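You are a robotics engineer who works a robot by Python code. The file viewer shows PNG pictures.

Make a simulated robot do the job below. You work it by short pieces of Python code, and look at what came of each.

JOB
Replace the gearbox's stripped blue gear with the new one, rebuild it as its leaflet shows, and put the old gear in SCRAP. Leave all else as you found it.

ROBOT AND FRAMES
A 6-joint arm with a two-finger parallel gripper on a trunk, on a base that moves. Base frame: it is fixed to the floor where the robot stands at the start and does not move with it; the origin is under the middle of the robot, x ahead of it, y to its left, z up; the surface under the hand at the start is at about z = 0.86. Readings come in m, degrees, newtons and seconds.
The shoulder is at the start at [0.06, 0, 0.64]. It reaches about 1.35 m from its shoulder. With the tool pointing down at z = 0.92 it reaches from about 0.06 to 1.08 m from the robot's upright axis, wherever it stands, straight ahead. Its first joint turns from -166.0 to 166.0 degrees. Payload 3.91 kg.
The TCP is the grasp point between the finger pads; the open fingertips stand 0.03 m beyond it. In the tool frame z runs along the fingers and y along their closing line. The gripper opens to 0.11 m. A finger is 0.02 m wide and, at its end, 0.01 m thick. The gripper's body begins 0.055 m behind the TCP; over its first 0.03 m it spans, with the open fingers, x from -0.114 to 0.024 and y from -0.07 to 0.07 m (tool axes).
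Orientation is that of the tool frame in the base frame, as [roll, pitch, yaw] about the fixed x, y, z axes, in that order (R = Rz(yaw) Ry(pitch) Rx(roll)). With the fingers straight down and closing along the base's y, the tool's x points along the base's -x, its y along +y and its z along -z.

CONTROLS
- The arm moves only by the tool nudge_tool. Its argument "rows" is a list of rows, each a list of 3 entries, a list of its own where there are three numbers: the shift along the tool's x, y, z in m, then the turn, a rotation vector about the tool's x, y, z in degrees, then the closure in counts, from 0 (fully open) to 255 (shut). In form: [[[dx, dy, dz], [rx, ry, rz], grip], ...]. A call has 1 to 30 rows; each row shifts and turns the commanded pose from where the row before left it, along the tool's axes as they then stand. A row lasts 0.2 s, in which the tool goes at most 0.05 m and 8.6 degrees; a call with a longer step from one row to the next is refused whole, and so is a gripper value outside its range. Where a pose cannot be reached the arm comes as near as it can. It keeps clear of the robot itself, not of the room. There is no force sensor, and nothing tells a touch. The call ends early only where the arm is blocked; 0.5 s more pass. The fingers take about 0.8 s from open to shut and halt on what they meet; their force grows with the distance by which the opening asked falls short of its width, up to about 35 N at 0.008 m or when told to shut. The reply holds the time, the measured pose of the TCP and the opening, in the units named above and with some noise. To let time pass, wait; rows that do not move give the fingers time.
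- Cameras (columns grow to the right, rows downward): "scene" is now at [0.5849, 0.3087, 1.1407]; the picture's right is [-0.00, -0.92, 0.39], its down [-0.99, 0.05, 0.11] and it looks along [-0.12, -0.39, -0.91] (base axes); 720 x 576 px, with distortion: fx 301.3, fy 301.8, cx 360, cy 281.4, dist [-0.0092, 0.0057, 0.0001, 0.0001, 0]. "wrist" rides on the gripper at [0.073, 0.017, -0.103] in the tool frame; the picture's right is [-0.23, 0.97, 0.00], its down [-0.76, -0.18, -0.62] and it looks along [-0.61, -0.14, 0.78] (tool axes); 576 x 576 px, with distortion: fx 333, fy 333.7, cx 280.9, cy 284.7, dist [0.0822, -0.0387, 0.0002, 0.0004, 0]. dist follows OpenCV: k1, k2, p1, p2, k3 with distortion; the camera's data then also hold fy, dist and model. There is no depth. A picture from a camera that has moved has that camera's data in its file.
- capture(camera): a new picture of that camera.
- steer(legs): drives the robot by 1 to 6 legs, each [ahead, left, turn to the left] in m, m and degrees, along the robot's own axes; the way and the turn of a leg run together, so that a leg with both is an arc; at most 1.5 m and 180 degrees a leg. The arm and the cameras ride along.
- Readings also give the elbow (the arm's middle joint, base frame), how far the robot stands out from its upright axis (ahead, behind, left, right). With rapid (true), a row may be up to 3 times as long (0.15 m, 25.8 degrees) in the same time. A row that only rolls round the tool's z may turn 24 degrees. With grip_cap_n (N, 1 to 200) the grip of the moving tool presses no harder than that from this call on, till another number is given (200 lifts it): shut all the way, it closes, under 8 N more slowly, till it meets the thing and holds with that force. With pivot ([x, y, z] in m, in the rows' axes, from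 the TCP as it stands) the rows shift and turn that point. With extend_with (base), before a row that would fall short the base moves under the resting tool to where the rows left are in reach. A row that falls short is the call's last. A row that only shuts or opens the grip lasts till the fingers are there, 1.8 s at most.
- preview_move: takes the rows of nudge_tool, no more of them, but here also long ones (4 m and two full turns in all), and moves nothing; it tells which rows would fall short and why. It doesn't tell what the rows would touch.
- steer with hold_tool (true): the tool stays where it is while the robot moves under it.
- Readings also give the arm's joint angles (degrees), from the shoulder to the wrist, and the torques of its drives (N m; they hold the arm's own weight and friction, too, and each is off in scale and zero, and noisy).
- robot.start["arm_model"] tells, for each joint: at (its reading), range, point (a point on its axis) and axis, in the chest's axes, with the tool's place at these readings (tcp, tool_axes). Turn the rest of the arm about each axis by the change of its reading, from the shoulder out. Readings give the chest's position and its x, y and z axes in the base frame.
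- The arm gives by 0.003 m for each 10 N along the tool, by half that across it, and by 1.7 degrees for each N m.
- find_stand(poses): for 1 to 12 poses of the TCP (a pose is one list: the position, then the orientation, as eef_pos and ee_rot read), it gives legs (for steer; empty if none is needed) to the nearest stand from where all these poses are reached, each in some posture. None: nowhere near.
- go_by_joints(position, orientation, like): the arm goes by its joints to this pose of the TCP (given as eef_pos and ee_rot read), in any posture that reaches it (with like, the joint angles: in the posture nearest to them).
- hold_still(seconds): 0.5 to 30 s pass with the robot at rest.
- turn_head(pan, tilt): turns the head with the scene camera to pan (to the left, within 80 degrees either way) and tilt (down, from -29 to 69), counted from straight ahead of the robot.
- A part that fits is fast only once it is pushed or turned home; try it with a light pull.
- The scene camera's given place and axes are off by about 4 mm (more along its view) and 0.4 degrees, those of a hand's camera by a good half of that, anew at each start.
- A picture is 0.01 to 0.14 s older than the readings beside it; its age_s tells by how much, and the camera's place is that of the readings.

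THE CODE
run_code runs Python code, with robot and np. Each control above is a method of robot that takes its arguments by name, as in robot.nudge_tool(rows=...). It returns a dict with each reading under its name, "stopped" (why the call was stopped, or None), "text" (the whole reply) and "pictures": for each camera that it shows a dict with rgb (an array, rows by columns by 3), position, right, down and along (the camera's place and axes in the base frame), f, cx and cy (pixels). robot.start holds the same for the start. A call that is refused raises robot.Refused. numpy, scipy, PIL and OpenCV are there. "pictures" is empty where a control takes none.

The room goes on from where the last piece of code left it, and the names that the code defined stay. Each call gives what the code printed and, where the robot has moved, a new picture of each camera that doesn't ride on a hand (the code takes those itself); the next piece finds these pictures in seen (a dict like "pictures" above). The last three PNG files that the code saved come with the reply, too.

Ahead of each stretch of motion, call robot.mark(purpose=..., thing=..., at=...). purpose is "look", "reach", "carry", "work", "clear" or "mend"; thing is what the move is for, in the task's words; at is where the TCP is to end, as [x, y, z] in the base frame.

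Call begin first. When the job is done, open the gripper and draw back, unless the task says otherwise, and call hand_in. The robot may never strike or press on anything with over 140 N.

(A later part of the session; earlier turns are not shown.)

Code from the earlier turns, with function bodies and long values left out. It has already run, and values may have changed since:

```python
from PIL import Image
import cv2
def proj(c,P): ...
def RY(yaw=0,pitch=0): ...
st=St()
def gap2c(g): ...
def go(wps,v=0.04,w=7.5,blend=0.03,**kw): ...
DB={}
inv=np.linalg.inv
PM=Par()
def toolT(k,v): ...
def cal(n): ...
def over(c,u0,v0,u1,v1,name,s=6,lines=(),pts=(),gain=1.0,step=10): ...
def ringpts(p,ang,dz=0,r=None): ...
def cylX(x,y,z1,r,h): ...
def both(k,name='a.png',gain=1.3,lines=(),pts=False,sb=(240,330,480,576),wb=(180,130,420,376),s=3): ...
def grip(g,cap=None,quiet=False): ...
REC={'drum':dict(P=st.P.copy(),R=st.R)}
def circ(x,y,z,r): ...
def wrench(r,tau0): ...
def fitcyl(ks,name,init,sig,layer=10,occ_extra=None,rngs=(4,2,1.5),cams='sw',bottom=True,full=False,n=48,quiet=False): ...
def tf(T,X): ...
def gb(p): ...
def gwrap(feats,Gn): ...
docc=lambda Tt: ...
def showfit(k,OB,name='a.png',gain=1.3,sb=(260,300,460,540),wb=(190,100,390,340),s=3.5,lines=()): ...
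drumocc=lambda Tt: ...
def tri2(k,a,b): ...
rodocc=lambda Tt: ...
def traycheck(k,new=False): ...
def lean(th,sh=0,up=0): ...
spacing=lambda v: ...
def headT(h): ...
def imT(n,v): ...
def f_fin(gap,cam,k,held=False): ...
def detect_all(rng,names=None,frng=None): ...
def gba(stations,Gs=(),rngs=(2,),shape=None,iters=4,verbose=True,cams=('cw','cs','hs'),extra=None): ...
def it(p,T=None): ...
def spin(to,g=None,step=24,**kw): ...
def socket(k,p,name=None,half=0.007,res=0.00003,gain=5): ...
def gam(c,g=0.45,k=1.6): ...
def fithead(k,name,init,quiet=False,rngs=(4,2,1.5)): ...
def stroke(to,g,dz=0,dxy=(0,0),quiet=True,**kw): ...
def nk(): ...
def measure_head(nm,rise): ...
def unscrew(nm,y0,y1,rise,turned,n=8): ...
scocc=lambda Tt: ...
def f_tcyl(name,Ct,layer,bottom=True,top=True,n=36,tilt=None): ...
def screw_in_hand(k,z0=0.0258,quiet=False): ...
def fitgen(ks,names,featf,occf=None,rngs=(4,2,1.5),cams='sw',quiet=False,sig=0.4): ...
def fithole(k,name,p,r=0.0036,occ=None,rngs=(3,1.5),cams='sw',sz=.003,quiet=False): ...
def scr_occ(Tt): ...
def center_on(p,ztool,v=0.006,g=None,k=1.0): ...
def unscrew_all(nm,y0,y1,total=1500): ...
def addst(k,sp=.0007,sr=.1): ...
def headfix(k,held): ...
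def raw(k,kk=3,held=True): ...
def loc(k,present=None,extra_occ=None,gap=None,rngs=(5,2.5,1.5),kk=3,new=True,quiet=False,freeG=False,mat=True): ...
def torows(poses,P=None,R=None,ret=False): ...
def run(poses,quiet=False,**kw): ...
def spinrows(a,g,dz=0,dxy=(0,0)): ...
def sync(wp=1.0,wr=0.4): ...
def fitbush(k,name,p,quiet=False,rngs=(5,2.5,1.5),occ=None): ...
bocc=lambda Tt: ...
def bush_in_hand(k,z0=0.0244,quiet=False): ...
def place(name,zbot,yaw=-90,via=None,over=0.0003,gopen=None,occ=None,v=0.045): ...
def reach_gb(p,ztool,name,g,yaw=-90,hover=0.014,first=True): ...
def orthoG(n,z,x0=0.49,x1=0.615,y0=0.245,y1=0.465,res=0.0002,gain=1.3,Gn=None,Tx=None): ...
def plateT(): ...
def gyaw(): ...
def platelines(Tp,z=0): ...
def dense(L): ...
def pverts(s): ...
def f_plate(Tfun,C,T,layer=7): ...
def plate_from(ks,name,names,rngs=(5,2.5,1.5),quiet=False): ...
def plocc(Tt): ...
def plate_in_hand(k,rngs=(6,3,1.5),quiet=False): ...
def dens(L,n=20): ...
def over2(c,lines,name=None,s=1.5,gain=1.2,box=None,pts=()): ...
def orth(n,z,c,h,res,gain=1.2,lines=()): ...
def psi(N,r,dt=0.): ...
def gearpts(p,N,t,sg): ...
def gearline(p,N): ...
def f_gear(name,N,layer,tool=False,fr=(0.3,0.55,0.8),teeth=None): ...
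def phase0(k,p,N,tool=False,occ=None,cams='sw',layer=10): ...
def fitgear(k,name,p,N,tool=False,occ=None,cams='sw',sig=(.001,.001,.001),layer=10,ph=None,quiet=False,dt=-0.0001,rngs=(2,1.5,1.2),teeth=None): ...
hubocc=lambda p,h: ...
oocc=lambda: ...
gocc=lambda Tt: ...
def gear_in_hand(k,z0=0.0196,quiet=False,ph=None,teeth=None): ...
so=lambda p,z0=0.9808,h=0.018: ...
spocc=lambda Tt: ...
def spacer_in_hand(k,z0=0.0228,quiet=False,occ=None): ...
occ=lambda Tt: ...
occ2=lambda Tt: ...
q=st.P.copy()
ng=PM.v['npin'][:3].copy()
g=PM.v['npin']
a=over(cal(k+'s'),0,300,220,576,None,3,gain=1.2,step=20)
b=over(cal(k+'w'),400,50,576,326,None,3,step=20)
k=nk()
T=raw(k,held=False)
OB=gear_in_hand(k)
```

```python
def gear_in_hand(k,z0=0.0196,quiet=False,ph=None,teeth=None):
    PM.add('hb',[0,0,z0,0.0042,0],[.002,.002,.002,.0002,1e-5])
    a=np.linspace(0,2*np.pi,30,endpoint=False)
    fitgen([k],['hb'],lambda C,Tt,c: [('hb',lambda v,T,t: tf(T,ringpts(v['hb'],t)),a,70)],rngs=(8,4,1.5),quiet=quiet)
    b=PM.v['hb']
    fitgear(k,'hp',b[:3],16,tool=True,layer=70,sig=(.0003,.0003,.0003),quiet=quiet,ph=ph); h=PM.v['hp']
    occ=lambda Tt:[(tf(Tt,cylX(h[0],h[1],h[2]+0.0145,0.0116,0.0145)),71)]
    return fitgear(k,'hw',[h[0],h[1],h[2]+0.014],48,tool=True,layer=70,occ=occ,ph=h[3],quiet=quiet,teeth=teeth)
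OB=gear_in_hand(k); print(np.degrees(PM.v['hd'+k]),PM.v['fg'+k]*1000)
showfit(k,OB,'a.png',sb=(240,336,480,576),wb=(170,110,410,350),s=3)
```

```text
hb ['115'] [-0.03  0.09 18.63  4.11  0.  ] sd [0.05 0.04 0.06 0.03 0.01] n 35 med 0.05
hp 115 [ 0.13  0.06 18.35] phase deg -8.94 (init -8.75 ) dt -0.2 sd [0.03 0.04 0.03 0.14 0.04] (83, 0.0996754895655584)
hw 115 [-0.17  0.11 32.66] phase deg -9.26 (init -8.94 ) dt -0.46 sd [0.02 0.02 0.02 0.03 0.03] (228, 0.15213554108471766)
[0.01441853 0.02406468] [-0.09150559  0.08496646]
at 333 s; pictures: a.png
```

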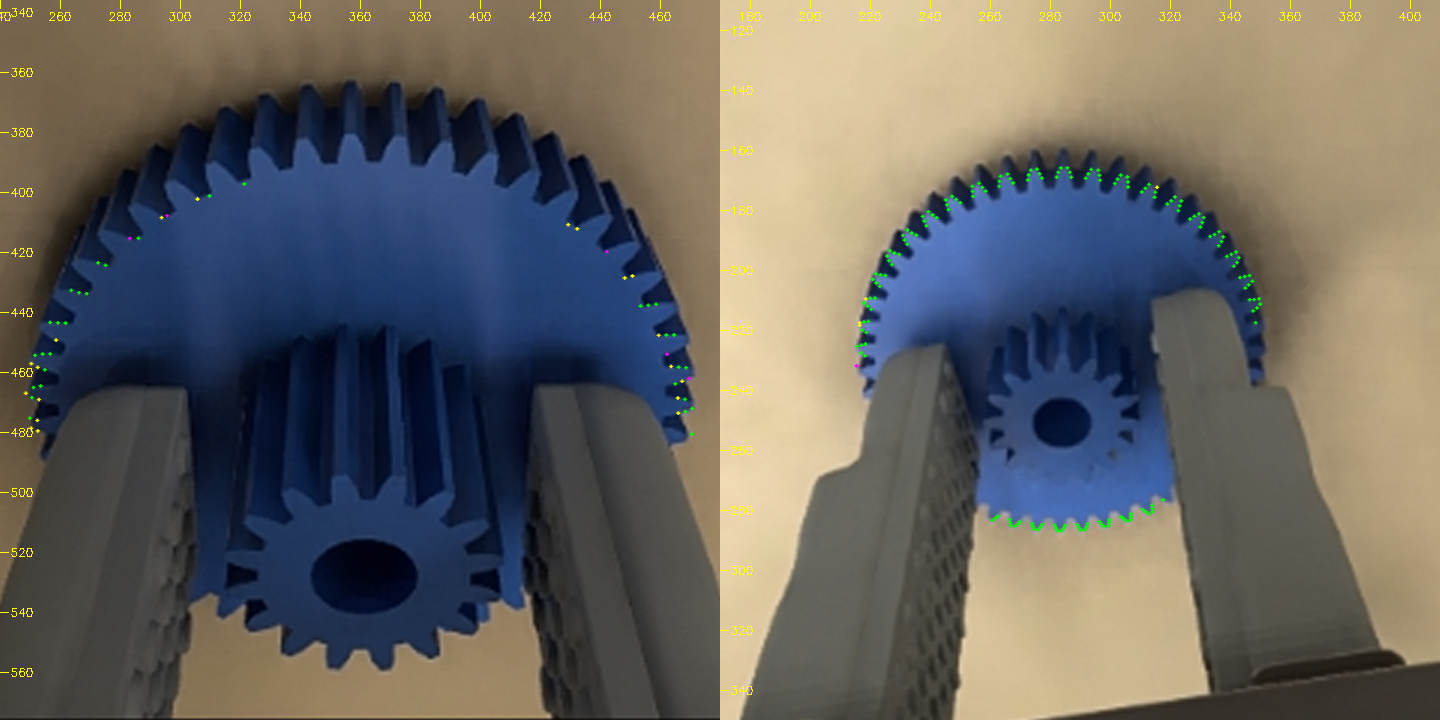

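```python
def darkblob(n,p,r,rng=14):
    c=cal(n); uv=proj(c,p)[0]; ring=proj(c,ringpts([*p[:3],r],np.linspace(0,2*np.pi,24,endpoint=False)))-uv
    g=c['rgb'].astype(np.float32).max(2); best=None
    for du in np.arange(-rng,rng+.1,1.):
        for dv in np.arange(-rng,rng+.1,1.):
            q=uv+[du,dv]; A=(q+ring*0.78).astype(np.float32); B=(q+ring*1.25).astype(np.float32)
            s=np.minimum(cv2.remap(g,B[None,:,0],B[None,:,1],cv2.INTER_LINEAR)-cv2.remap(g,A[None,:,0],A[None,:,1],cv2.INTER_LINEAR),40).mean()
            if best is None or s>best[0]: best=(s,q)
    return best[1]
def gear_in_hand(k,z0=0.0196,quiet=False,ph=None,teeth=None):
    T=toolT(k,PM.v); p=tf(T,[0,0,z0]); a,b=darkblob(k+'s',p,0.0042),darkblob(k+'w',p,0.0042,8); p,res=tri2(k,a,b); b=tf(inv(T),p)
    fitgear(k,'hp',b[:3],16,tool=True,layer=70,sig=(.0005,.0005,.0005),quiet=quiet,ph=ph); h=PM.v['hp']
    occ=lambda Tt:[(tf(Tt,cylX(h[0],h[1],h[2]+0.0145,0.0116,0.0145)),71)]
    return fitgear(k,'hw',[h[0],h[1],h[2]+0.014],48,tool=True,layer=70,occ=occ,ph=h[3],quiet=quiet,teeth=teeth)
OB=gear_in_hand(k)
showfit(k,OB,'a.png',sb=(240,336,480,576),wb=(170,110,410,350),s=3)
```

```text
hp 115 [-1.44 -0.31 20.83] phase deg -9.18 (init -8.8 ) dt -0.08 sd [0.02 0.01 0.02 0.07 0.02] (167, 0.13344193637646837)
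hw 115 [-1.42 -0.22 34.83] phase deg -9.22 (init -9.18 ) dt -0.11 sd [0.02 0.01 0.02 0.02 0.02] (321, 0.11013585367548047)
at 333 s; pictures: a.png
```

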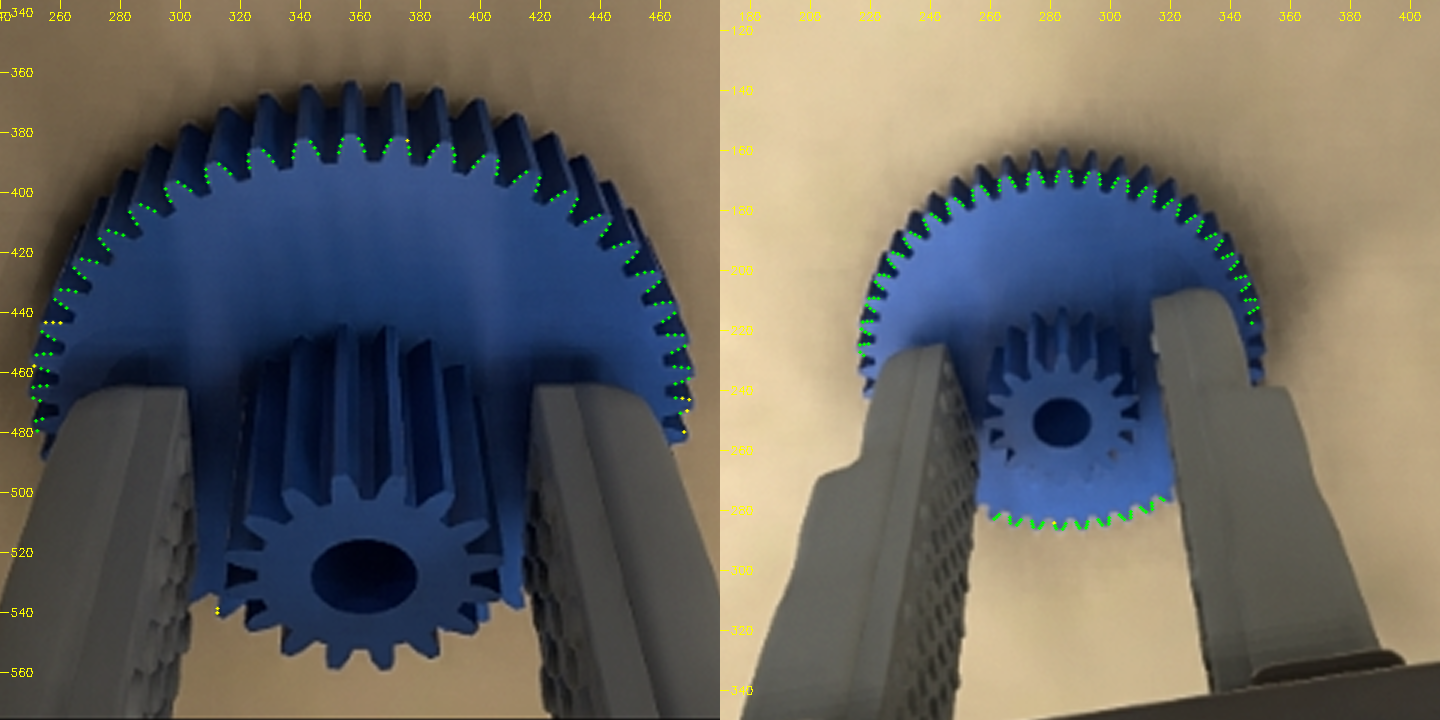

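```python
robot.mark(purpose='carry',thing='new blue gear',at=[0.548,0.352,0.9745])
r=grip(255,cap=25,quiet=True); print(r['finger_gap'])
q=st.P.copy()
r=go([(q+[0,0,0.03],None,None),(q+[-0.01,0.01,0.11],None,None),([0.70,-0.15,1.05],None,None),([0.552,0.22,1.055],RY(-90),None),([0.5485,0.295,1.052],None,None)],v=[0.02,0.04,0.048,0.048,0.035],blend=[0.01,0.03,0.05,0.04]); st.yaw=-90
T=loc(nk(),extra_occ=gocc,freeG=True,rngs=(6,3,1.5)); k=st.k
OB=gear_in_hand(k,z0=0.0205,ph=np.radians(-9.2))
Image.fromarray(DB[k+'w']['rgb']).save('w.png')
```

```text
0.018
t 339.1 pos [0.5483 0.2976 1.0517] rot [179.9, -0.1, 90.0] gap 0.018 stopped None | meas-cmd mm [-0.2  2.6 -0.3] deg [ 0.08 -0.14 -0.02]
   q [-31.3, -2.6, 0.0, 94.8, 0.0, 87.5, 121.4] tau [-1.47, -29.59, -0.02, -18.0, 0.12, -0.35, 0.05]
116 tool [ 548.65  296.55 1051.93] true-cmd [ 0.16  1.5  -0.02] [ 0.12 -0.1  -0.05] n 340 med 0.1 bad 0.01 hd [0.04 0.04] fg [-0.32  0.32] G [ -3.79  -2.02 -26.13]
hp 116 [-1.45 -0.08 20.27] phase deg -9.18 (init -9.2 ) dt -0.07 sd [0.05 0.02 0.04 0.09 0.03] (79, 0.16723586016252112)
hw 116 [-1.51  0.1  34.21] phase deg -9.19 (init -9.18 ) dt -0.09 sd [0.02 0.01 0.02 0.02 0.02] (328, 0.26534593198587453)
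at 339 s; pictures: scene, w.png
```

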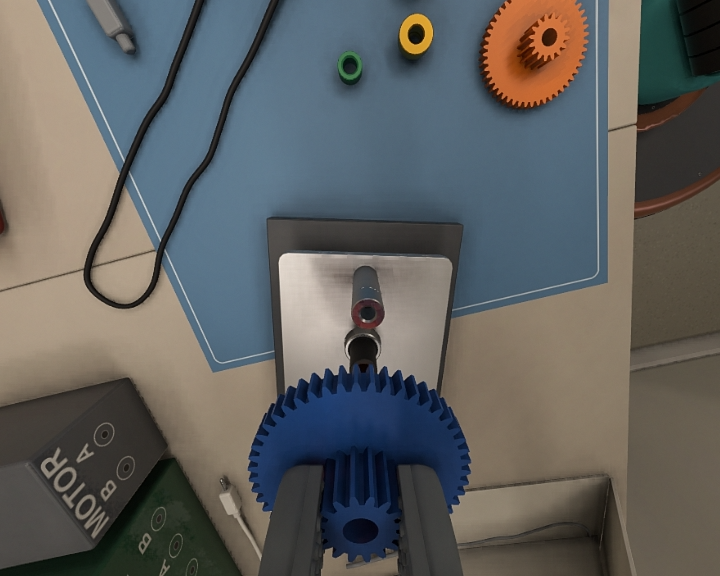

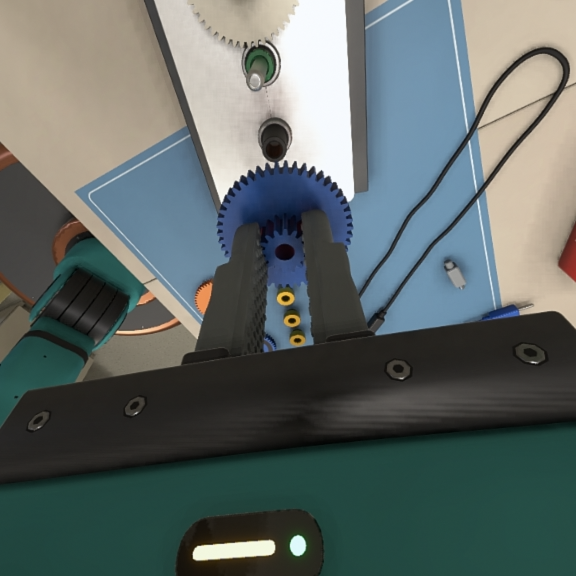

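```python
OB=fitcyl([k],'sh2',[0.5481,0.3517,0.9808,0.0028,0.0],[.002,.002,.00005,.0002,1e-5],bottom=False,full=True,n=30,rngs=(4,2,1.5),cams='w')
OBb=fitcyl([k],'lbs',[*REC['lbs'][:3],0.0074,0.0],[.002,.002,.00005,.0001,1e-5],bottom=False,full=True,n=30,rngs=(4,2,1.5),cams='w',occ_extra=gocc)
L=[circ(*PM.v['sh2'][:4]),circ(*PM.v['sh2'][:2],0.9793,0.004),circ(*PM.v['lbs'][:4])]
over2(cal(k+'w'),L,'a.png',s=6,box=(215,20,315,170),gain=1.0)
# white gear phase from an earlier station
pB1=gb(PM.v['B1'])
oc=lambda Tt:[(cylX(pB1[0],pB1[1],0.966,0.0076,0.025),20),(cylX(pB1[0],pB1[1],0.981,0.0045,0.02),20),(cylX(0.5483,0.3512,0.9397,0.0316,0.008),20)]
fitgear('103','wpin',[0.5497,0.3912,0.9414],16,occ=oc,cams='w',sig=(.0005,.0005,.0003))
fitgear('103','wwh',[0.5497,0.3912,0.9274],48,occ=lambda Tt: oc(Tt)+[hubocc([0.5497,0.3912,0.9414],0.0145)],cams='w',sig=(.0005,.0005,.0003))
over2(cal('103w'),[gearline(PM.v['wpin'],16),gearline(PM.v['wwh'],48)],'b.png',s=5,box=(190,30,345,180),gain=1.0);
```

```text
sh2 ['116'] [547.59 351.45 980.8    3.16   0.  ] sd [0.05 0.06 0.05 0.04 0.01] n 28 med 0.23
lbs ['116'] [546.74 311.05 943.62   7.44   0.  ] sd [0.1  0.13 0.05 0.08 0.01] n 16 med 0.18
wpin 103 [549.61 390.67 941.49] phase deg -1.95 (init 0.0 ) dt 0.06 sd [0.06 0.07 0.29 0.21 0.05] (53, 0.10933964394301095)
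wwh 103 [549.71 391.12 927.5 ] phase deg -1.64 (init -1.8 ) dt 0.8 sd [0.04 0.06 0.29 0.04 0.05] (172, 0.47554861194117837)
at 339 s; pictures: a.png, b.png
```

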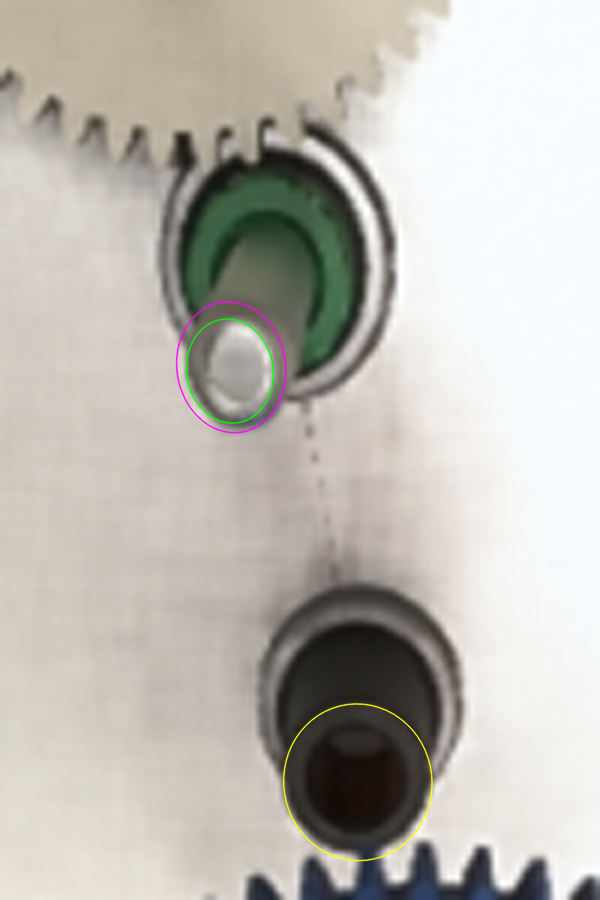

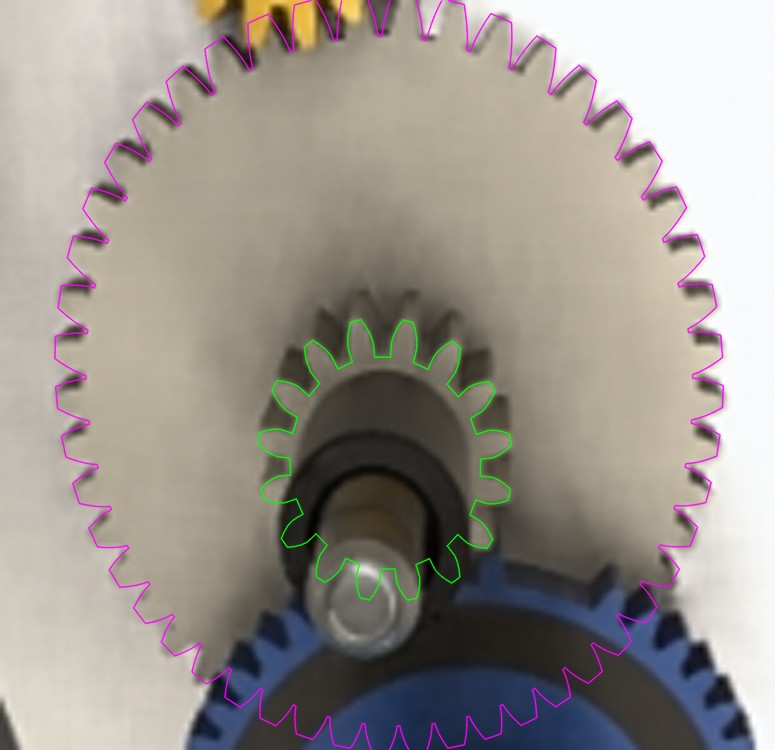

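```python
sh=np.array([0.5480,0.3514,0.9808]); gb_t=np.array([*PM.v['hw'][:2],PM.v['hw'][2]+0.008])
d=sh+[0,0,0.004]-tf(st.T,gb_t); p1=st.P+d
r=go([(p1+[0,0,0.02],None,None),(p1,None,None)],v=[0.03,0.01],blend=0.012); tau0=r['joint torques']
T=loc(nk(),extra_occ=gocc,freeG=True,rngs=(5,2.5,1.5)); k=st.k
OB=gear_in_hand(k,z0=0.0203,ph=np.radians(-9.2)); gb_t=np.array([*PM.v['hw'][:2],PM.v['hw'][2]+0.008])
print('bore bottom - shaft top',np.round((tf(T,gb_t)-sh)*1000,2))
Image.fromarray(DB[k+'w']['rgb']).save('w.png')
```

```text
t 340.5 pos [0.5484 0.3515 1.0268] rot [179.9, -0.1, 90.0] gap 0.018 stopped None | meas-cmd mm [ 0.7  0.1 -0.3] deg [ 0.08 -0.14 -0.02]
   q [-35.9, 0.3, 0.0, 94.3, 0.0, 85.2, 125.9] tau [-0.99, -32.34, 0.26, -17.98, 0.23, -0.18, 0.06]
117 tool [ 548.01  351.87 1027.66] true-cmd [0.27 0.52 0.59] [ 0.06 -0.08 -0.07] n 386 med 0.11 bad 0.0 hd [0.02 0.04] fg [-0.27  0.3 ] G [ -3.76  -1.9  -26.21]
hp 117 [-1.46 -0.06 20.27] phase deg -9.19 (init -9.2 ) dt -0.06 sd [0.05 0.02 0.04 0.09 0.03] (77, 0.1392941394569366)
hw 117 [-1.5   0.12 34.21] phase deg -9.2 (init -9.19 ) dt -0.09 sd [0.02 0.01 0.02 0.02 0.02] (326, 0.2792083896697036)
bore bottom - shaft top [ 0.15 -0.97  4.65]
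at 340 s; pictures: scene, w.png
```

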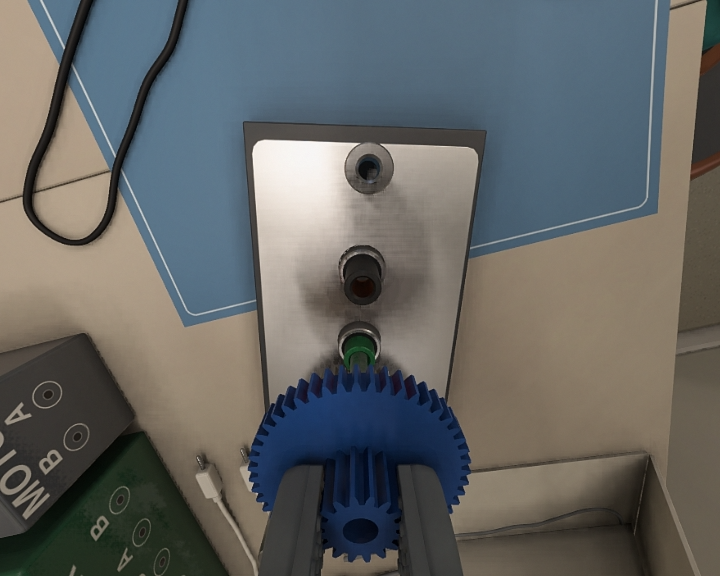

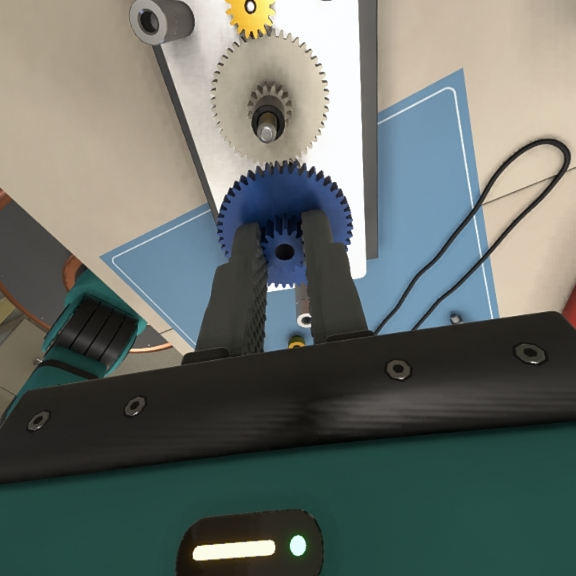

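```python
p1=st.P+[-0.0001,0.0009,0]
r=go([(p1+[0,0,-0.003],None,None),(p1+[0,0,-0.011],None,None)],v=[0.003,0.004],blend=0); print(wrench(r,tau0))
T=loc(nk(),extra_occ=gocc,freeG=True,rngs=(5,2.5,1.5)); k=st.k
OB=gear_in_hand(k,z0=0.0203,ph=np.radians(-9.2)); gb_t=np.array([*PM.v['hw'][:2],PM.v['hw'][2]+0.008])
print('bore bottom - shaft top',np.round((tf(T,gb_t)-sh)*1000,2))
```

```text
t 341.7 pos [0.5479 0.3539 1.017 ] rot [179.8, -0.1, 90.0] gap 0.018 stopped None | meas-cmd mm [0.3 1.6 0.9] deg [ 0.08 -0.24 -0.02]
   q [-35.9, 0.3, 0.0, 95.4, 0.0, 84.0, 126.0] tau [-1.81, -33.18, 0.07, -18.16, 0.07, -0.28, 0.07]
[-1.31  0.49  0.35 -0.17 -0.43 -0.01]
118 tool [ 548.17  352.78 1017.1 ] true-cmd [0.53 0.52 1.03] [ 0.09 -0.15 -0.07] n 350 med 0.1 bad 0.0 hd [0.03 0.04] fg [-0.3   0.29] G [ -3.84  -1.92 -26.39]
hp 118 [-1.45 -0.07 20.28] phase deg -9.13 (init -9.2 ) dt -0.06 sd [0.05 0.02 0.03 0.09 0.03] (80, 0.16457408893196226)
hw 118 [-1.5   0.09 34.22] phase deg -9.18 (init -9.13 ) dt -0.09 sd [0.02 0.01 0.02 0.02 0.02] (330, 0.27539081966146395)
bore bottom - shaft top [ 0.34 -0.03 -5.91]
at 342 s; pictures: scene
```

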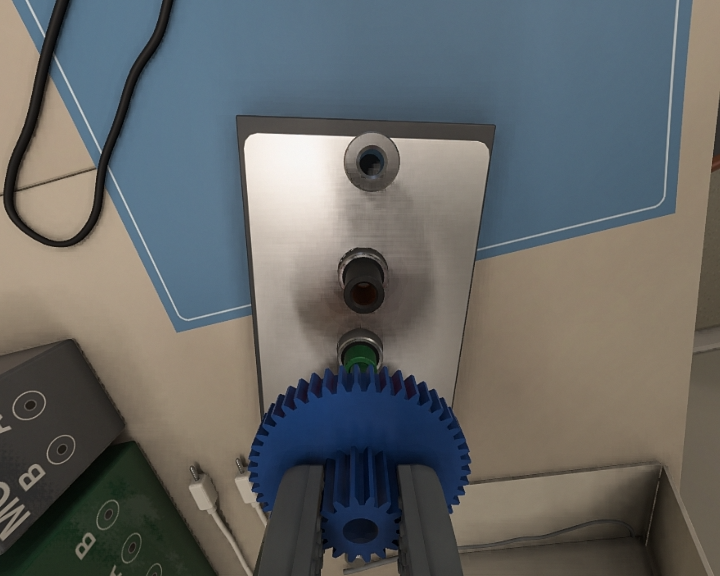

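```python
p1=st.P+[-0.0001,-0.0001,-0.028]
r=go([(p1,None,None)],v=0.009); print(wrench(r,tau0))
T=loc(nk(),extra_occ=gocc,freeG=True,rngs=(5,2.5,1.5)); k=st.k
OB=gear_in_hand(k,z0=0.0203,ph=np.radians(-9.2)); gb_t=np.array([*PM.v['hw'][:2],PM.v['hw'][2]+0.008])
print('bottom',np.round(tf(T,gb_t)*1000,2))
both(k,'a.png',sb=(240,300,480,576),wb=(170,70,410,346),s=3)
```

```text
t 343.1 pos [0.5469 0.353  0.9878] rot [179.8, -0.1, 90.0] gap 0.018 stopped None | meas-cmd mm [-0.6  0.8 -0.3] deg [ 0.08 -0.24 -0.02]
   q [-36.0, 0.4, 0.0, 98.3, 0.0, 81.1, 126.0] tau [-0.31, -33.76, 0.13, -18.5, 0.09, -0.27, 0.06]
[-0.22 -1.51  1.08  0.24 -0.19  0.  ]
119 tool [547.12 352.35 988.17] true-cmd [-0.4   0.18  0.09] [ 0.   -0.13 -0.06] n 296 med 0.11 bad 0.02 hd [0.03 0.03] fg [-0.04  0.62] G [ -3.88  -1.85 -26.68]
hp 119 [-1.45 -0.07 20.29] phase deg -9.18 (init -9.2 ) dt -0.05 sd [0.05 0.02 0.04 0.11 0.04] (72, 0.2192065990317339)
hw 119 [-1.52  0.1  34.23] phase deg -9.17 (init -9.18 ) dt -0.1 sd [0.02 0.01 0.02 0.02 0.02] (319, 0.2689046837527048)
bottom [547.28 350.85 945.94]
at 343 s; pictures: scene, a.png
```

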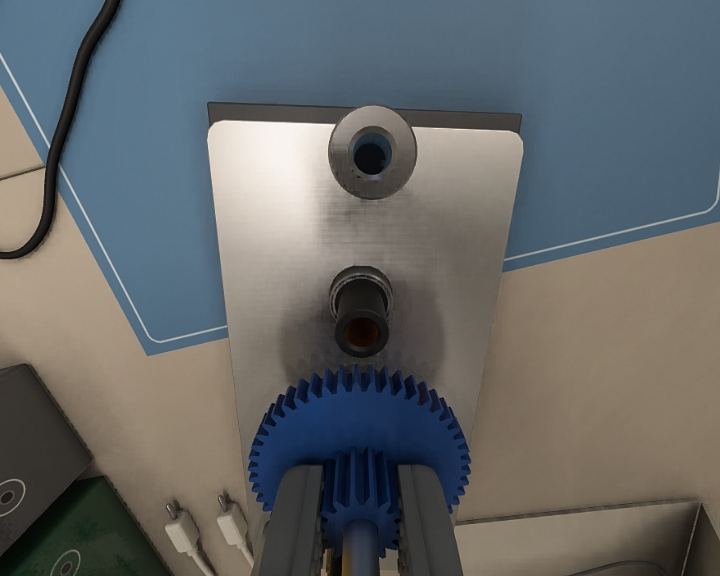

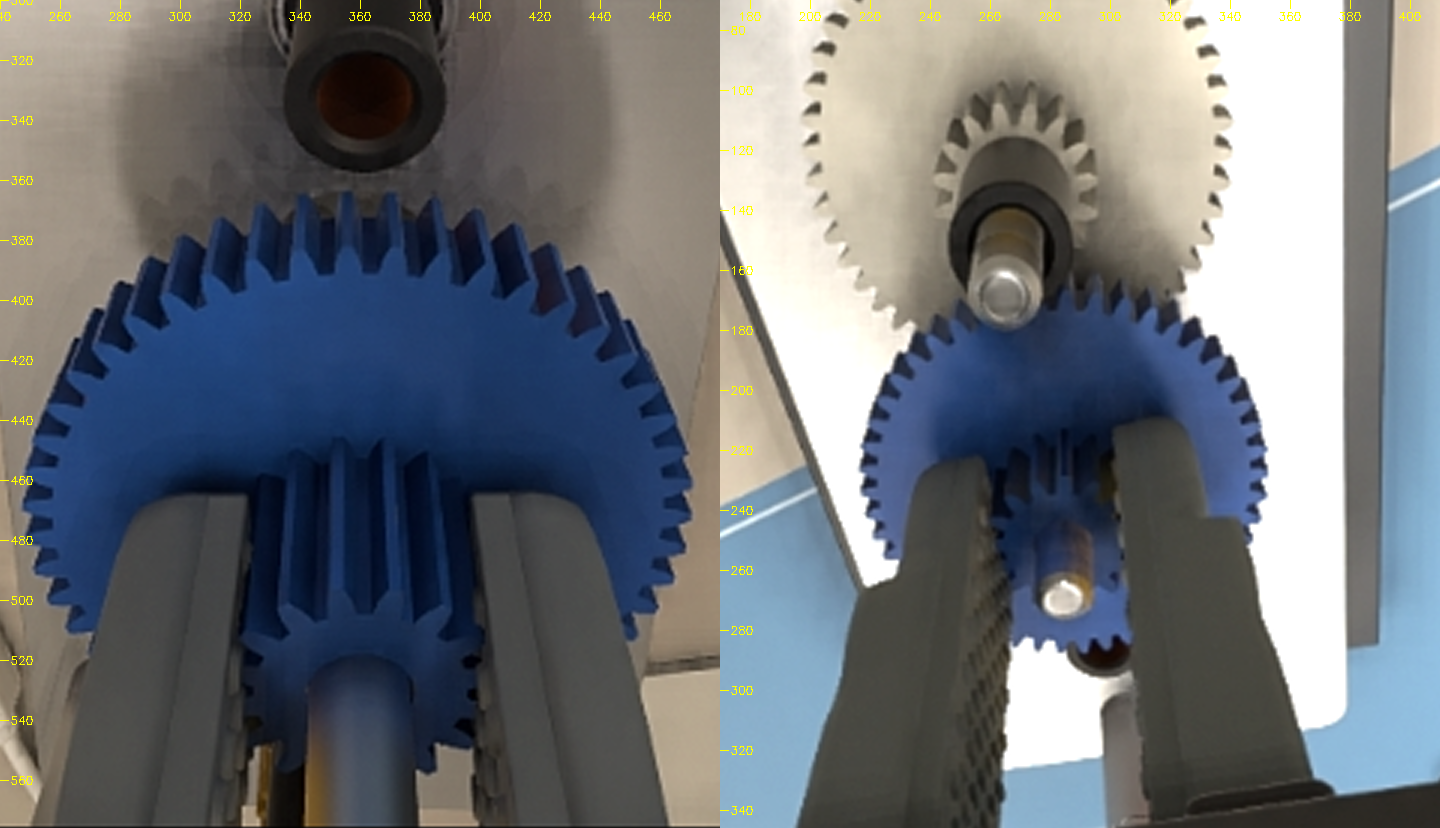

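```python
p1=st.P+[0.0008,0.0002,0]
r=go([(p1+[0,0,-0.003],None,None),(p1+[0,0,-0.0075],None,None)],v=[0.003,0.003],blend=0,quiet=True); w=wrench(r,tau0); print(w)
T=loc(nk(),extra_occ=gocc,freeG=True,rngs=(5,2.5,1.5)); k=st.k
OB=gear_in_hand(k,z0=0.0203,ph=np.radians(-9.2),quiet=True); hw=PM.v['hw']; b=tf(T,[hw[0],hw[1],hw[2]+0.008]); print('bottom',np.round(b*1000,2),np.round(hw[:3]*1000,2))
if b[2]<0.9395 and abs(hw[2]-0.0342)<0.0004:
    d=np.array([0.5483,0.3512,0.9317-0.0008])-b
    r=go([(st.P+d*[.7,.7,1],None,None)],v=0.003,quiet=True); print(wrench(r,tau0))
    T=loc(nk(),extra_occ=gocc,freeG=True,rngs=(5,2.5,1.5)); k=st.k
    OB=gear_in_hand(k,z0=0.0203,ph=np.radians(-9.2),quiet=True); hw=PM.v['hw']; b=tf(T,[hw[0],hw[1],hw[2]+0.008]); print('bottom',np.round(b*1000,2),np.round(hw[:3]*1000,2))
both(k,'a.png',sb=(240,300,480,576),wb=(170,70,410,346),s=3)
```

```text
[-0.09 -1.45  0.71  0.21 -0.2   0.01]
120 tool [548.25 352.94 981.08] true-cmd [-0.07  0.56  0.51] [-0.02 -0.11 -0.07] n 276 med 0.14 bad 0.02 hd [0.03 0.03] fg [-0.14  0.46] G [ -3.82  -1.83 -26.53]
bottom [549.92 353.92 936.38] [ 0.98  1.62 36.7 ]
at 344 s; pictures: scene, a.png
```

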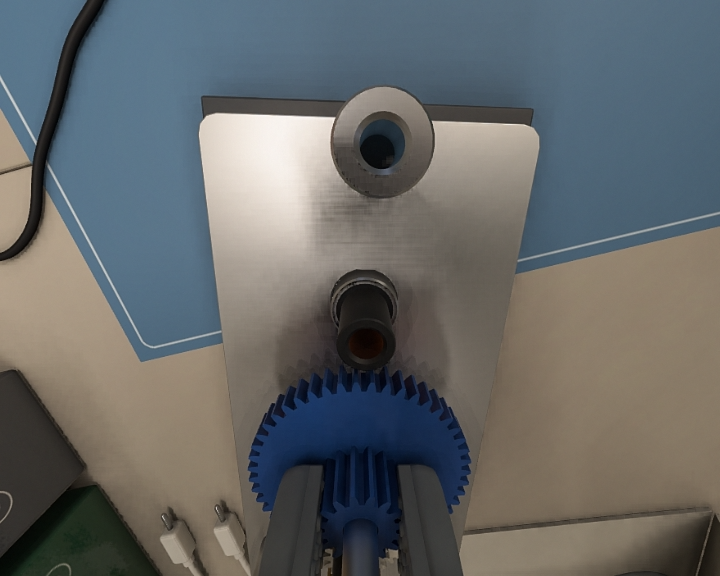

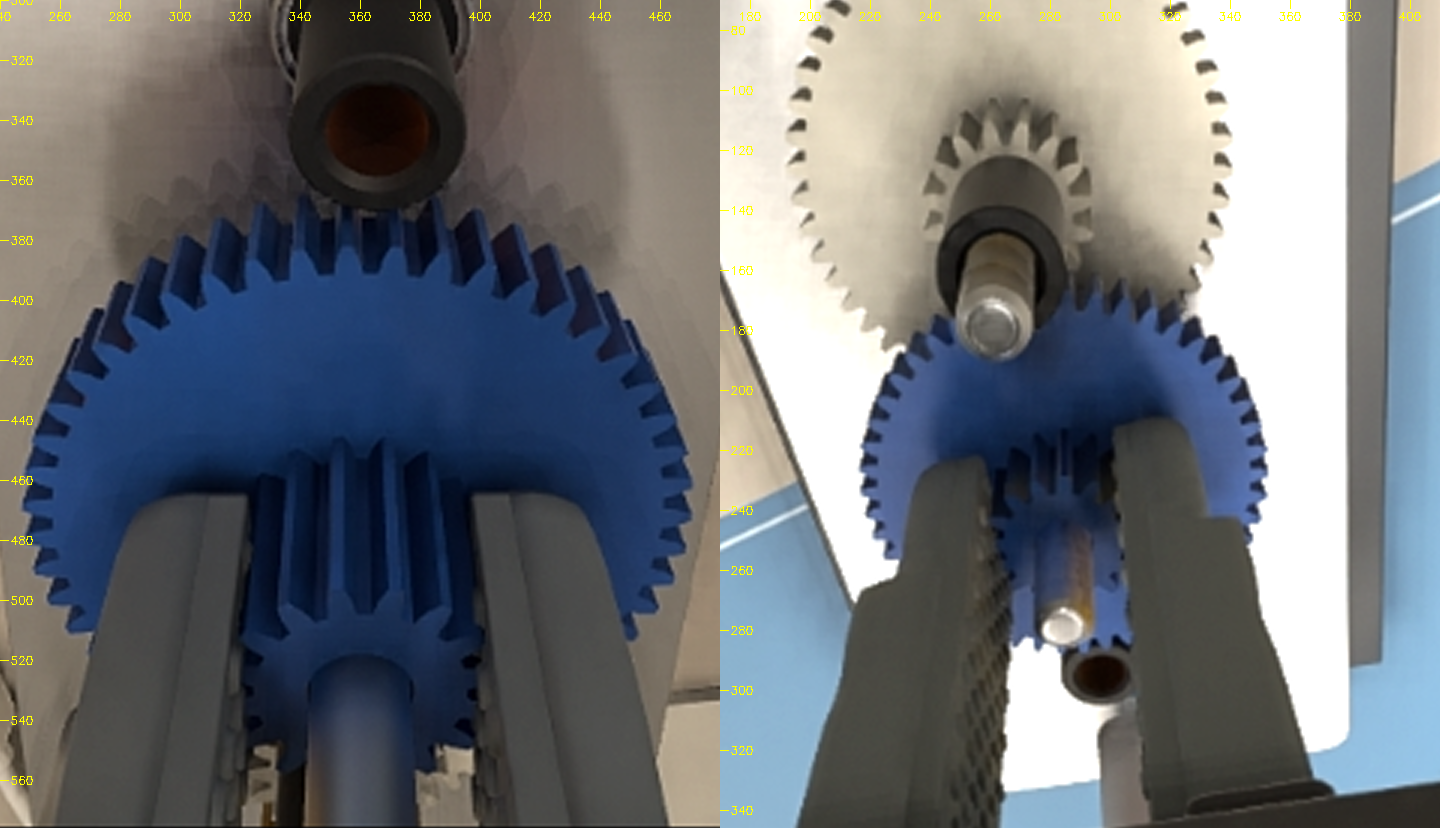

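```python
def wheel_in_hand(k,seed,quiet=False,xocc=None):
    h=seed; occ=lambda Tt:[(tf(Tt,cylX(h[0],h[1],h[2]+0.0005,0.0116,0.0145)),71)]+(xocc(Tt) if xocc else [])
    return fitgear(k,'hw',h[:3],48,tool=True,layer=70,occ=occ,ph=h[3],quiet=quiet)
HW=np.array([-0.00152,0.0001,0.03423,np.radians(-9.18)])
b=tf(st.T,HW[:3]+[0,0,0.008]); d=np.array([0.5483,0.3512,0.9317-0.0012])-b; print(d)
r=go([(st.P+d*[.5,.5,1],None,None)],v=0.003,quiet=True); print(wrench(r,tau0))
T=loc(nk(),extra_occ=gocc,freeG=True,rngs=(5,2.5,1.5)); k=st.k
OB=wheel_in_hand(k,HW); hw=PM.v['hw']; print('wheel top',np.round(tf(T,hw[:3])*1000,2),'old',np.round(REC['blue0']['wh'][:3]*1000,2))
```

```text
[-9.54348127e-05 -2.19329642e-04 -8.35051206e-03]
[-0.   -0.43 -5.22 -0.21 -0.13  0.02]
121 tool [548.66 352.95 974.88] true-cmd [0.36 0.67 2.7 ] [ 0.01 -0.05 -0.06] n 265 med 0.16 bad 0.02 hd [0.02 0.03] fg [-0.26  0.36] G [ -3.85  -1.79 -26.64]
hw 121 [-1.5   0.09 34.22] phase deg -9.17 (init -9.18 ) dt -0.11 sd [0.02 0.01 0.02 0.02 0.02] (309, 0.2601183157027266)
wheel top [548.77 351.46 940.66] old [548.27 351.26 939.55]
at 345 s; pictures: scene
```

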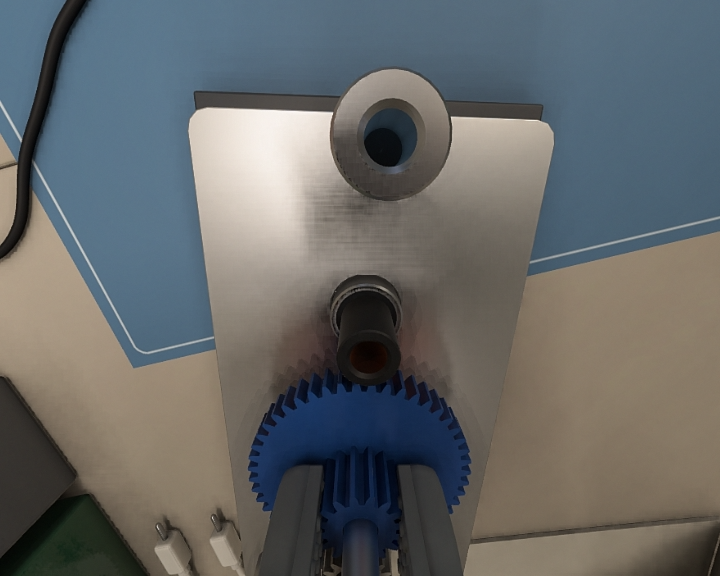

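```python
def wheel_h(k,p):
    "height of the wheel, from the lower edges of the teeth that face the scene camera"
    c=cal(k+'s'); T=toolT(k,PM.v); N=48; out=[]
    for i in range(N):
        a=p[3]+i*2*np.pi/N
        if np.cos(a)<-0.93:
            hs=np.linspace(0.005,0.012,141); X=tf(T,np.c_[np.full(141,p[0]+0.0311*np.cos(a)),np.full(141,p[1]+0.0311*np.sin(a)),p[2]+hs]); uv=proj(c,X).astype(np.float32)
            px=cv2.remap(c['rgb'].astype(np.float32),uv[None,:,0],uv[None,:,1],cv2.INTER_LINEAR)[0]; s=(px[:,2]-px[:,0])/(px.sum(1)+1); out.append(round(hs[np.argmin(np.gradient(cv2.GaussianBlur(s[None],(0,0),3)[0]))]*1000,2))
    return out
print('new',wheel_h('117',np.array([-0.0015,0.00012,0.03421,np.radians(-9.2)])))
print('old',wheel_h('111',np.array([0.00093,-0.00006,0.03356,np.radians(2.05)])))
print('orange',wheel_h('100',np.array([-0.00062,0.00002,0.03319,np.radians(1.39)])))
a=over(cal('116w'),230,30,295,105,None,9); b=over(cal('117s'),325,305,395,380,None,9,gain=1.5)
Image.fromarray(np.hstack([a,b])).save('a.png')
both(k,'b.png',sb=(240,300,480,576),wb=(170,70,410,346),s=3)
```

```text
new [np.float64(7.85), np.float64(8.45), np.float64(8.2), np.float64(8.4), np.float64(8.1), np.float64(8.15)]
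old [np.float64(6.15), np.float64(6.35), np.float64(7.1), np.float64(7.0), np.float64(6.95), np.float64(6.45)]
orange [np.float64(5.35), np.float64(6.0), np.float64(8.15), np.float64(8.25), np.float64(6.4), np.float64(5.6)]
at 345 s; pictures: a.png, b.png
```

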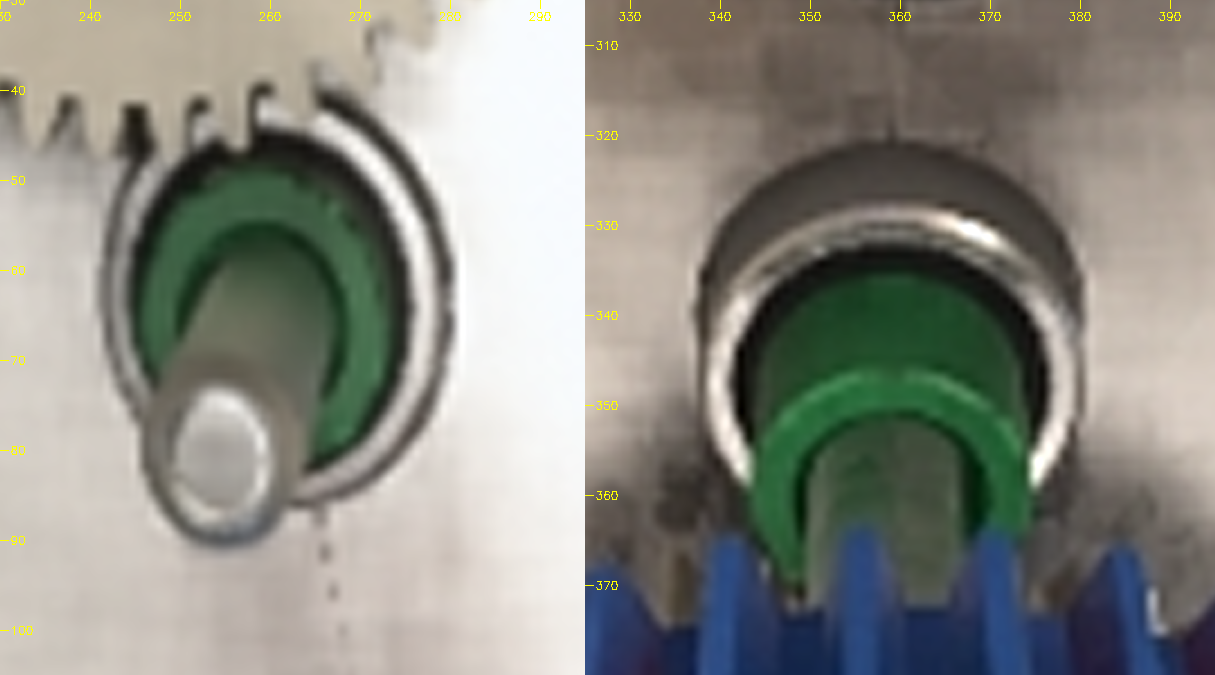

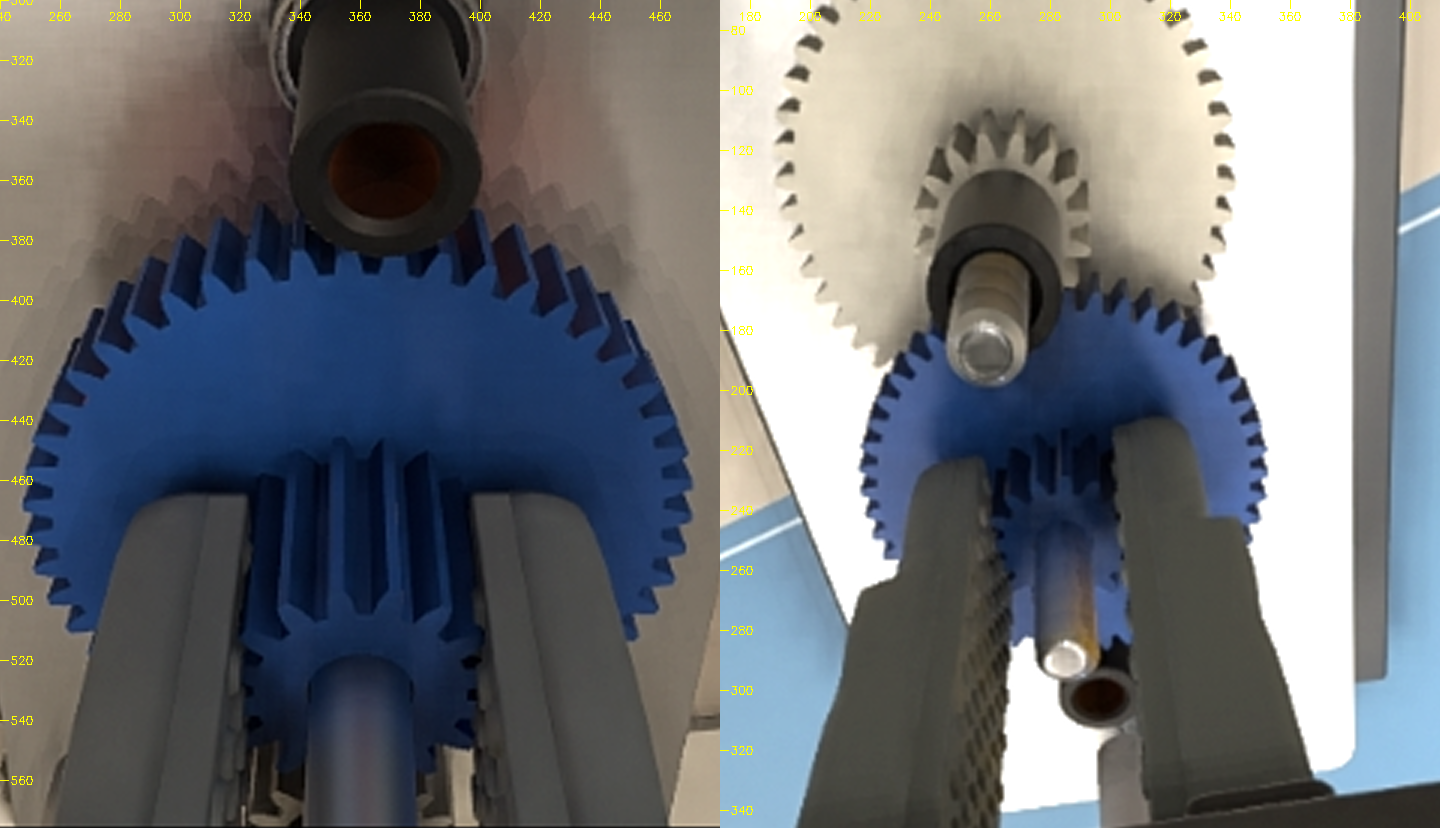

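```python
OB=fitcyl(['116','117'],'lgs',[0.5483,0.3512,0.931,0.0074,0.0],[.001,.001,.002,.0001,1e-5],bottom=False,full=True,n=40,rngs=(3,2,1.2),occ_extra=lambda Tt: gocc(Tt)+[(cylX(0.548,0.3514,0.9808,0.0042,0.05),20)])
OB=fitcyl(['116','117'],'lgi',[*PM.v['lgs'][:3],0.0048,0.0],[.001,.001,.002,.0003,1e-5],bottom=False,full=True,n=40,rngs=(3,2,1.2),occ_extra=lambda Tt: gocc(Tt)+[(cylX(0.548,0.3514,0.9808,0.0042,0.05),20)])
def gear_tilt(k,g,tool=True,occ=None,quiet=False):
    PM.add('gt',[*g[:3],g[3],-0.0001],[.001,.001,.001,.02,.0003]); PM.add('gtt',[0,0],[.05,.05])
    def ft(C,Tt,c):
        out=[]
        for N,dz,lay in ((48,0,70),(16,-0.014 if tool else 0.014,72)):
            t=(np.arange(N)[:,None]+np.array((0.3,0.55,0.8))).ravel()
            for sg in (-1,1):
                def fn(v,T,t,N=N,dz=dz,sg=sg):
                    p=v['gt']; X=gearpts([0,0,dz,p[3],p[4]],N,t,sg)@cv2.Rodrigues(np.array([*v['gtt'],0.]))[0].T+p[:3]
                    return tf(T,X) if tool else X
                out.append(('g',fn,t,lay if tool else lay-60))
        return out
    oc=(lambda Tt:[(tf(Tt,cylX(g[0],g[1],g[2]+0.0005,0.0116,0.0145)),71)]+(occ(Tt) if occ else [])) if tool else (lambda Tt:[(cylX(g[0],g[1],g[2]+0.014,0.0116,0.0145),11)]+(occ(Tt) if occ else []))
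    OB=fitgen([k],['gt','gtt'],ft,oc,rngs=(2,1.5,1.2),quiet=True)
    if not quiet: print('gear',np.round(PM.v['gt'][:3]*1000,2),'phase',round(float(np.degrees(PM.v['gt'][3])),2),'tilt deg',np.round(np.degrees(PM.v['gtt']),2),st.fit)
    return OB
gear_tilt('117',HW); gear_tilt('121',HW); gear_tilt('115',np.array([-0.00142,-0.00022,0.03483,np.radians(-9.2)]));
L=[circ(*PM.v['lgs'][:4]),circ(*PM.v['lgi'][:4])]
a=over2(cal('116w'),L,None,9,1.0,(230,30,295,105)); b=over2(cal('117s'),L,None,9,1.5,(325,305,395,380))
Image.fromarray(np.hstack([a,b])).save('a.png')
```

```text
lgs ['116', '117'] [548.11 351.53 932.68   7.48   0.  ] sd [0.05 0.07 0.19 0.04 0.01] n 49 med 0.16
numpy/_core/fromnumeric.py:3860: RuntimeWarning: Mean of empty slice.
  return _methods._mean(a, axis=axis, dtype=dtype,
numpy/_core/_methods.py:144: RuntimeWarning: invalid value encountered in scalar divide
  ret = ret.dtype.type(ret / rcount)
lgi ['116', '117'] [548.11 351.53 932.68   4.8    0.  ] sd [1.   1.   2.   0.3  0.01] n 0 med nan
gear [-1.52  0.06 34.23] phase -9.1 tilt deg [-0.46 -0.11] (404, 0.09883489402494292)
gear [-1.52  0.06 34.23] phase -9.06 tilt deg [-0.36 -0.13] (382, 0.1093579272403773)
gear [-1.43 -0.24 34.83] phase -9.18 tilt deg [-0.17 -0.02] (484, 0.09353090474103268)
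at 345 s; pictures: a.png
```

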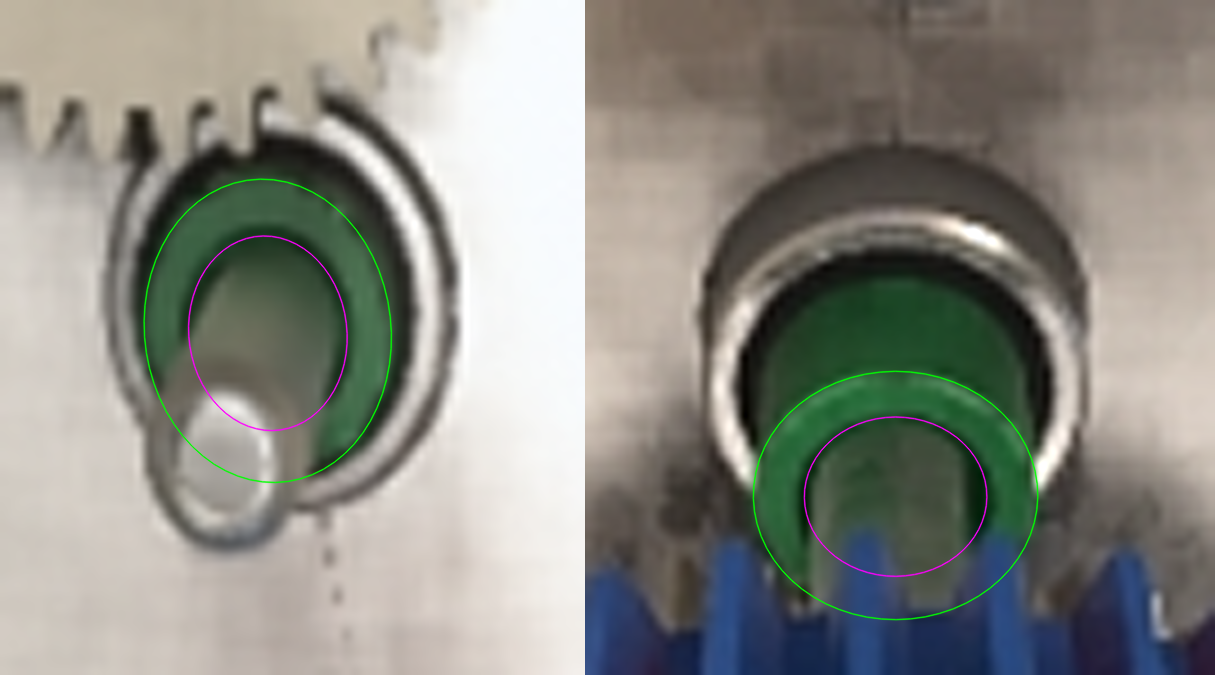

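```python
shocc=lambda Tt: gocc(Tt)+[(cylX(0.548,0.3514,0.9808,0.0042,0.049),20)]
def ringfit(ks,name,init,sig,arcs,occ=None,rngs=(2.5,1.5,1.2)):
    PM.add(name,init,sig)
    def ft(C,Tt,c):
        return [(name,lambda v,T,t: ringpts(v[name],t),np.radians(np.arange(*a,6)),10) for a in arcs.get(c,[])]
    return fitgen(ks,[name],ft,occ,rngs=rngs)
# middle bearing outer ring (top, outer edge), seen by both cameras
def show2(L,name='a.png'):
    a=over2(cal('116w'),L,None,6,1.0,(230,30,305,170)); b=over2(cal('117s'),L,None,6,1.5,(325,235,400,375)); c=over2(cal('111s'),L,None,6,1.5,(325,252,400,392))
    Image.fromarray(np.hstack([a,b,c])).save(name)
L=[]
for x,y in ((0.5483,0.3512),(0.5468,0.3113)):
    L+=[circ(x,y,0.9195,0.011),circ(x,y,0.9195,0.0075),circ(x,y,0.9317 if y>0.33 else 0.944,0.0075)]
show2(L)
```

```text
at 345 s; pictures: a.png
```

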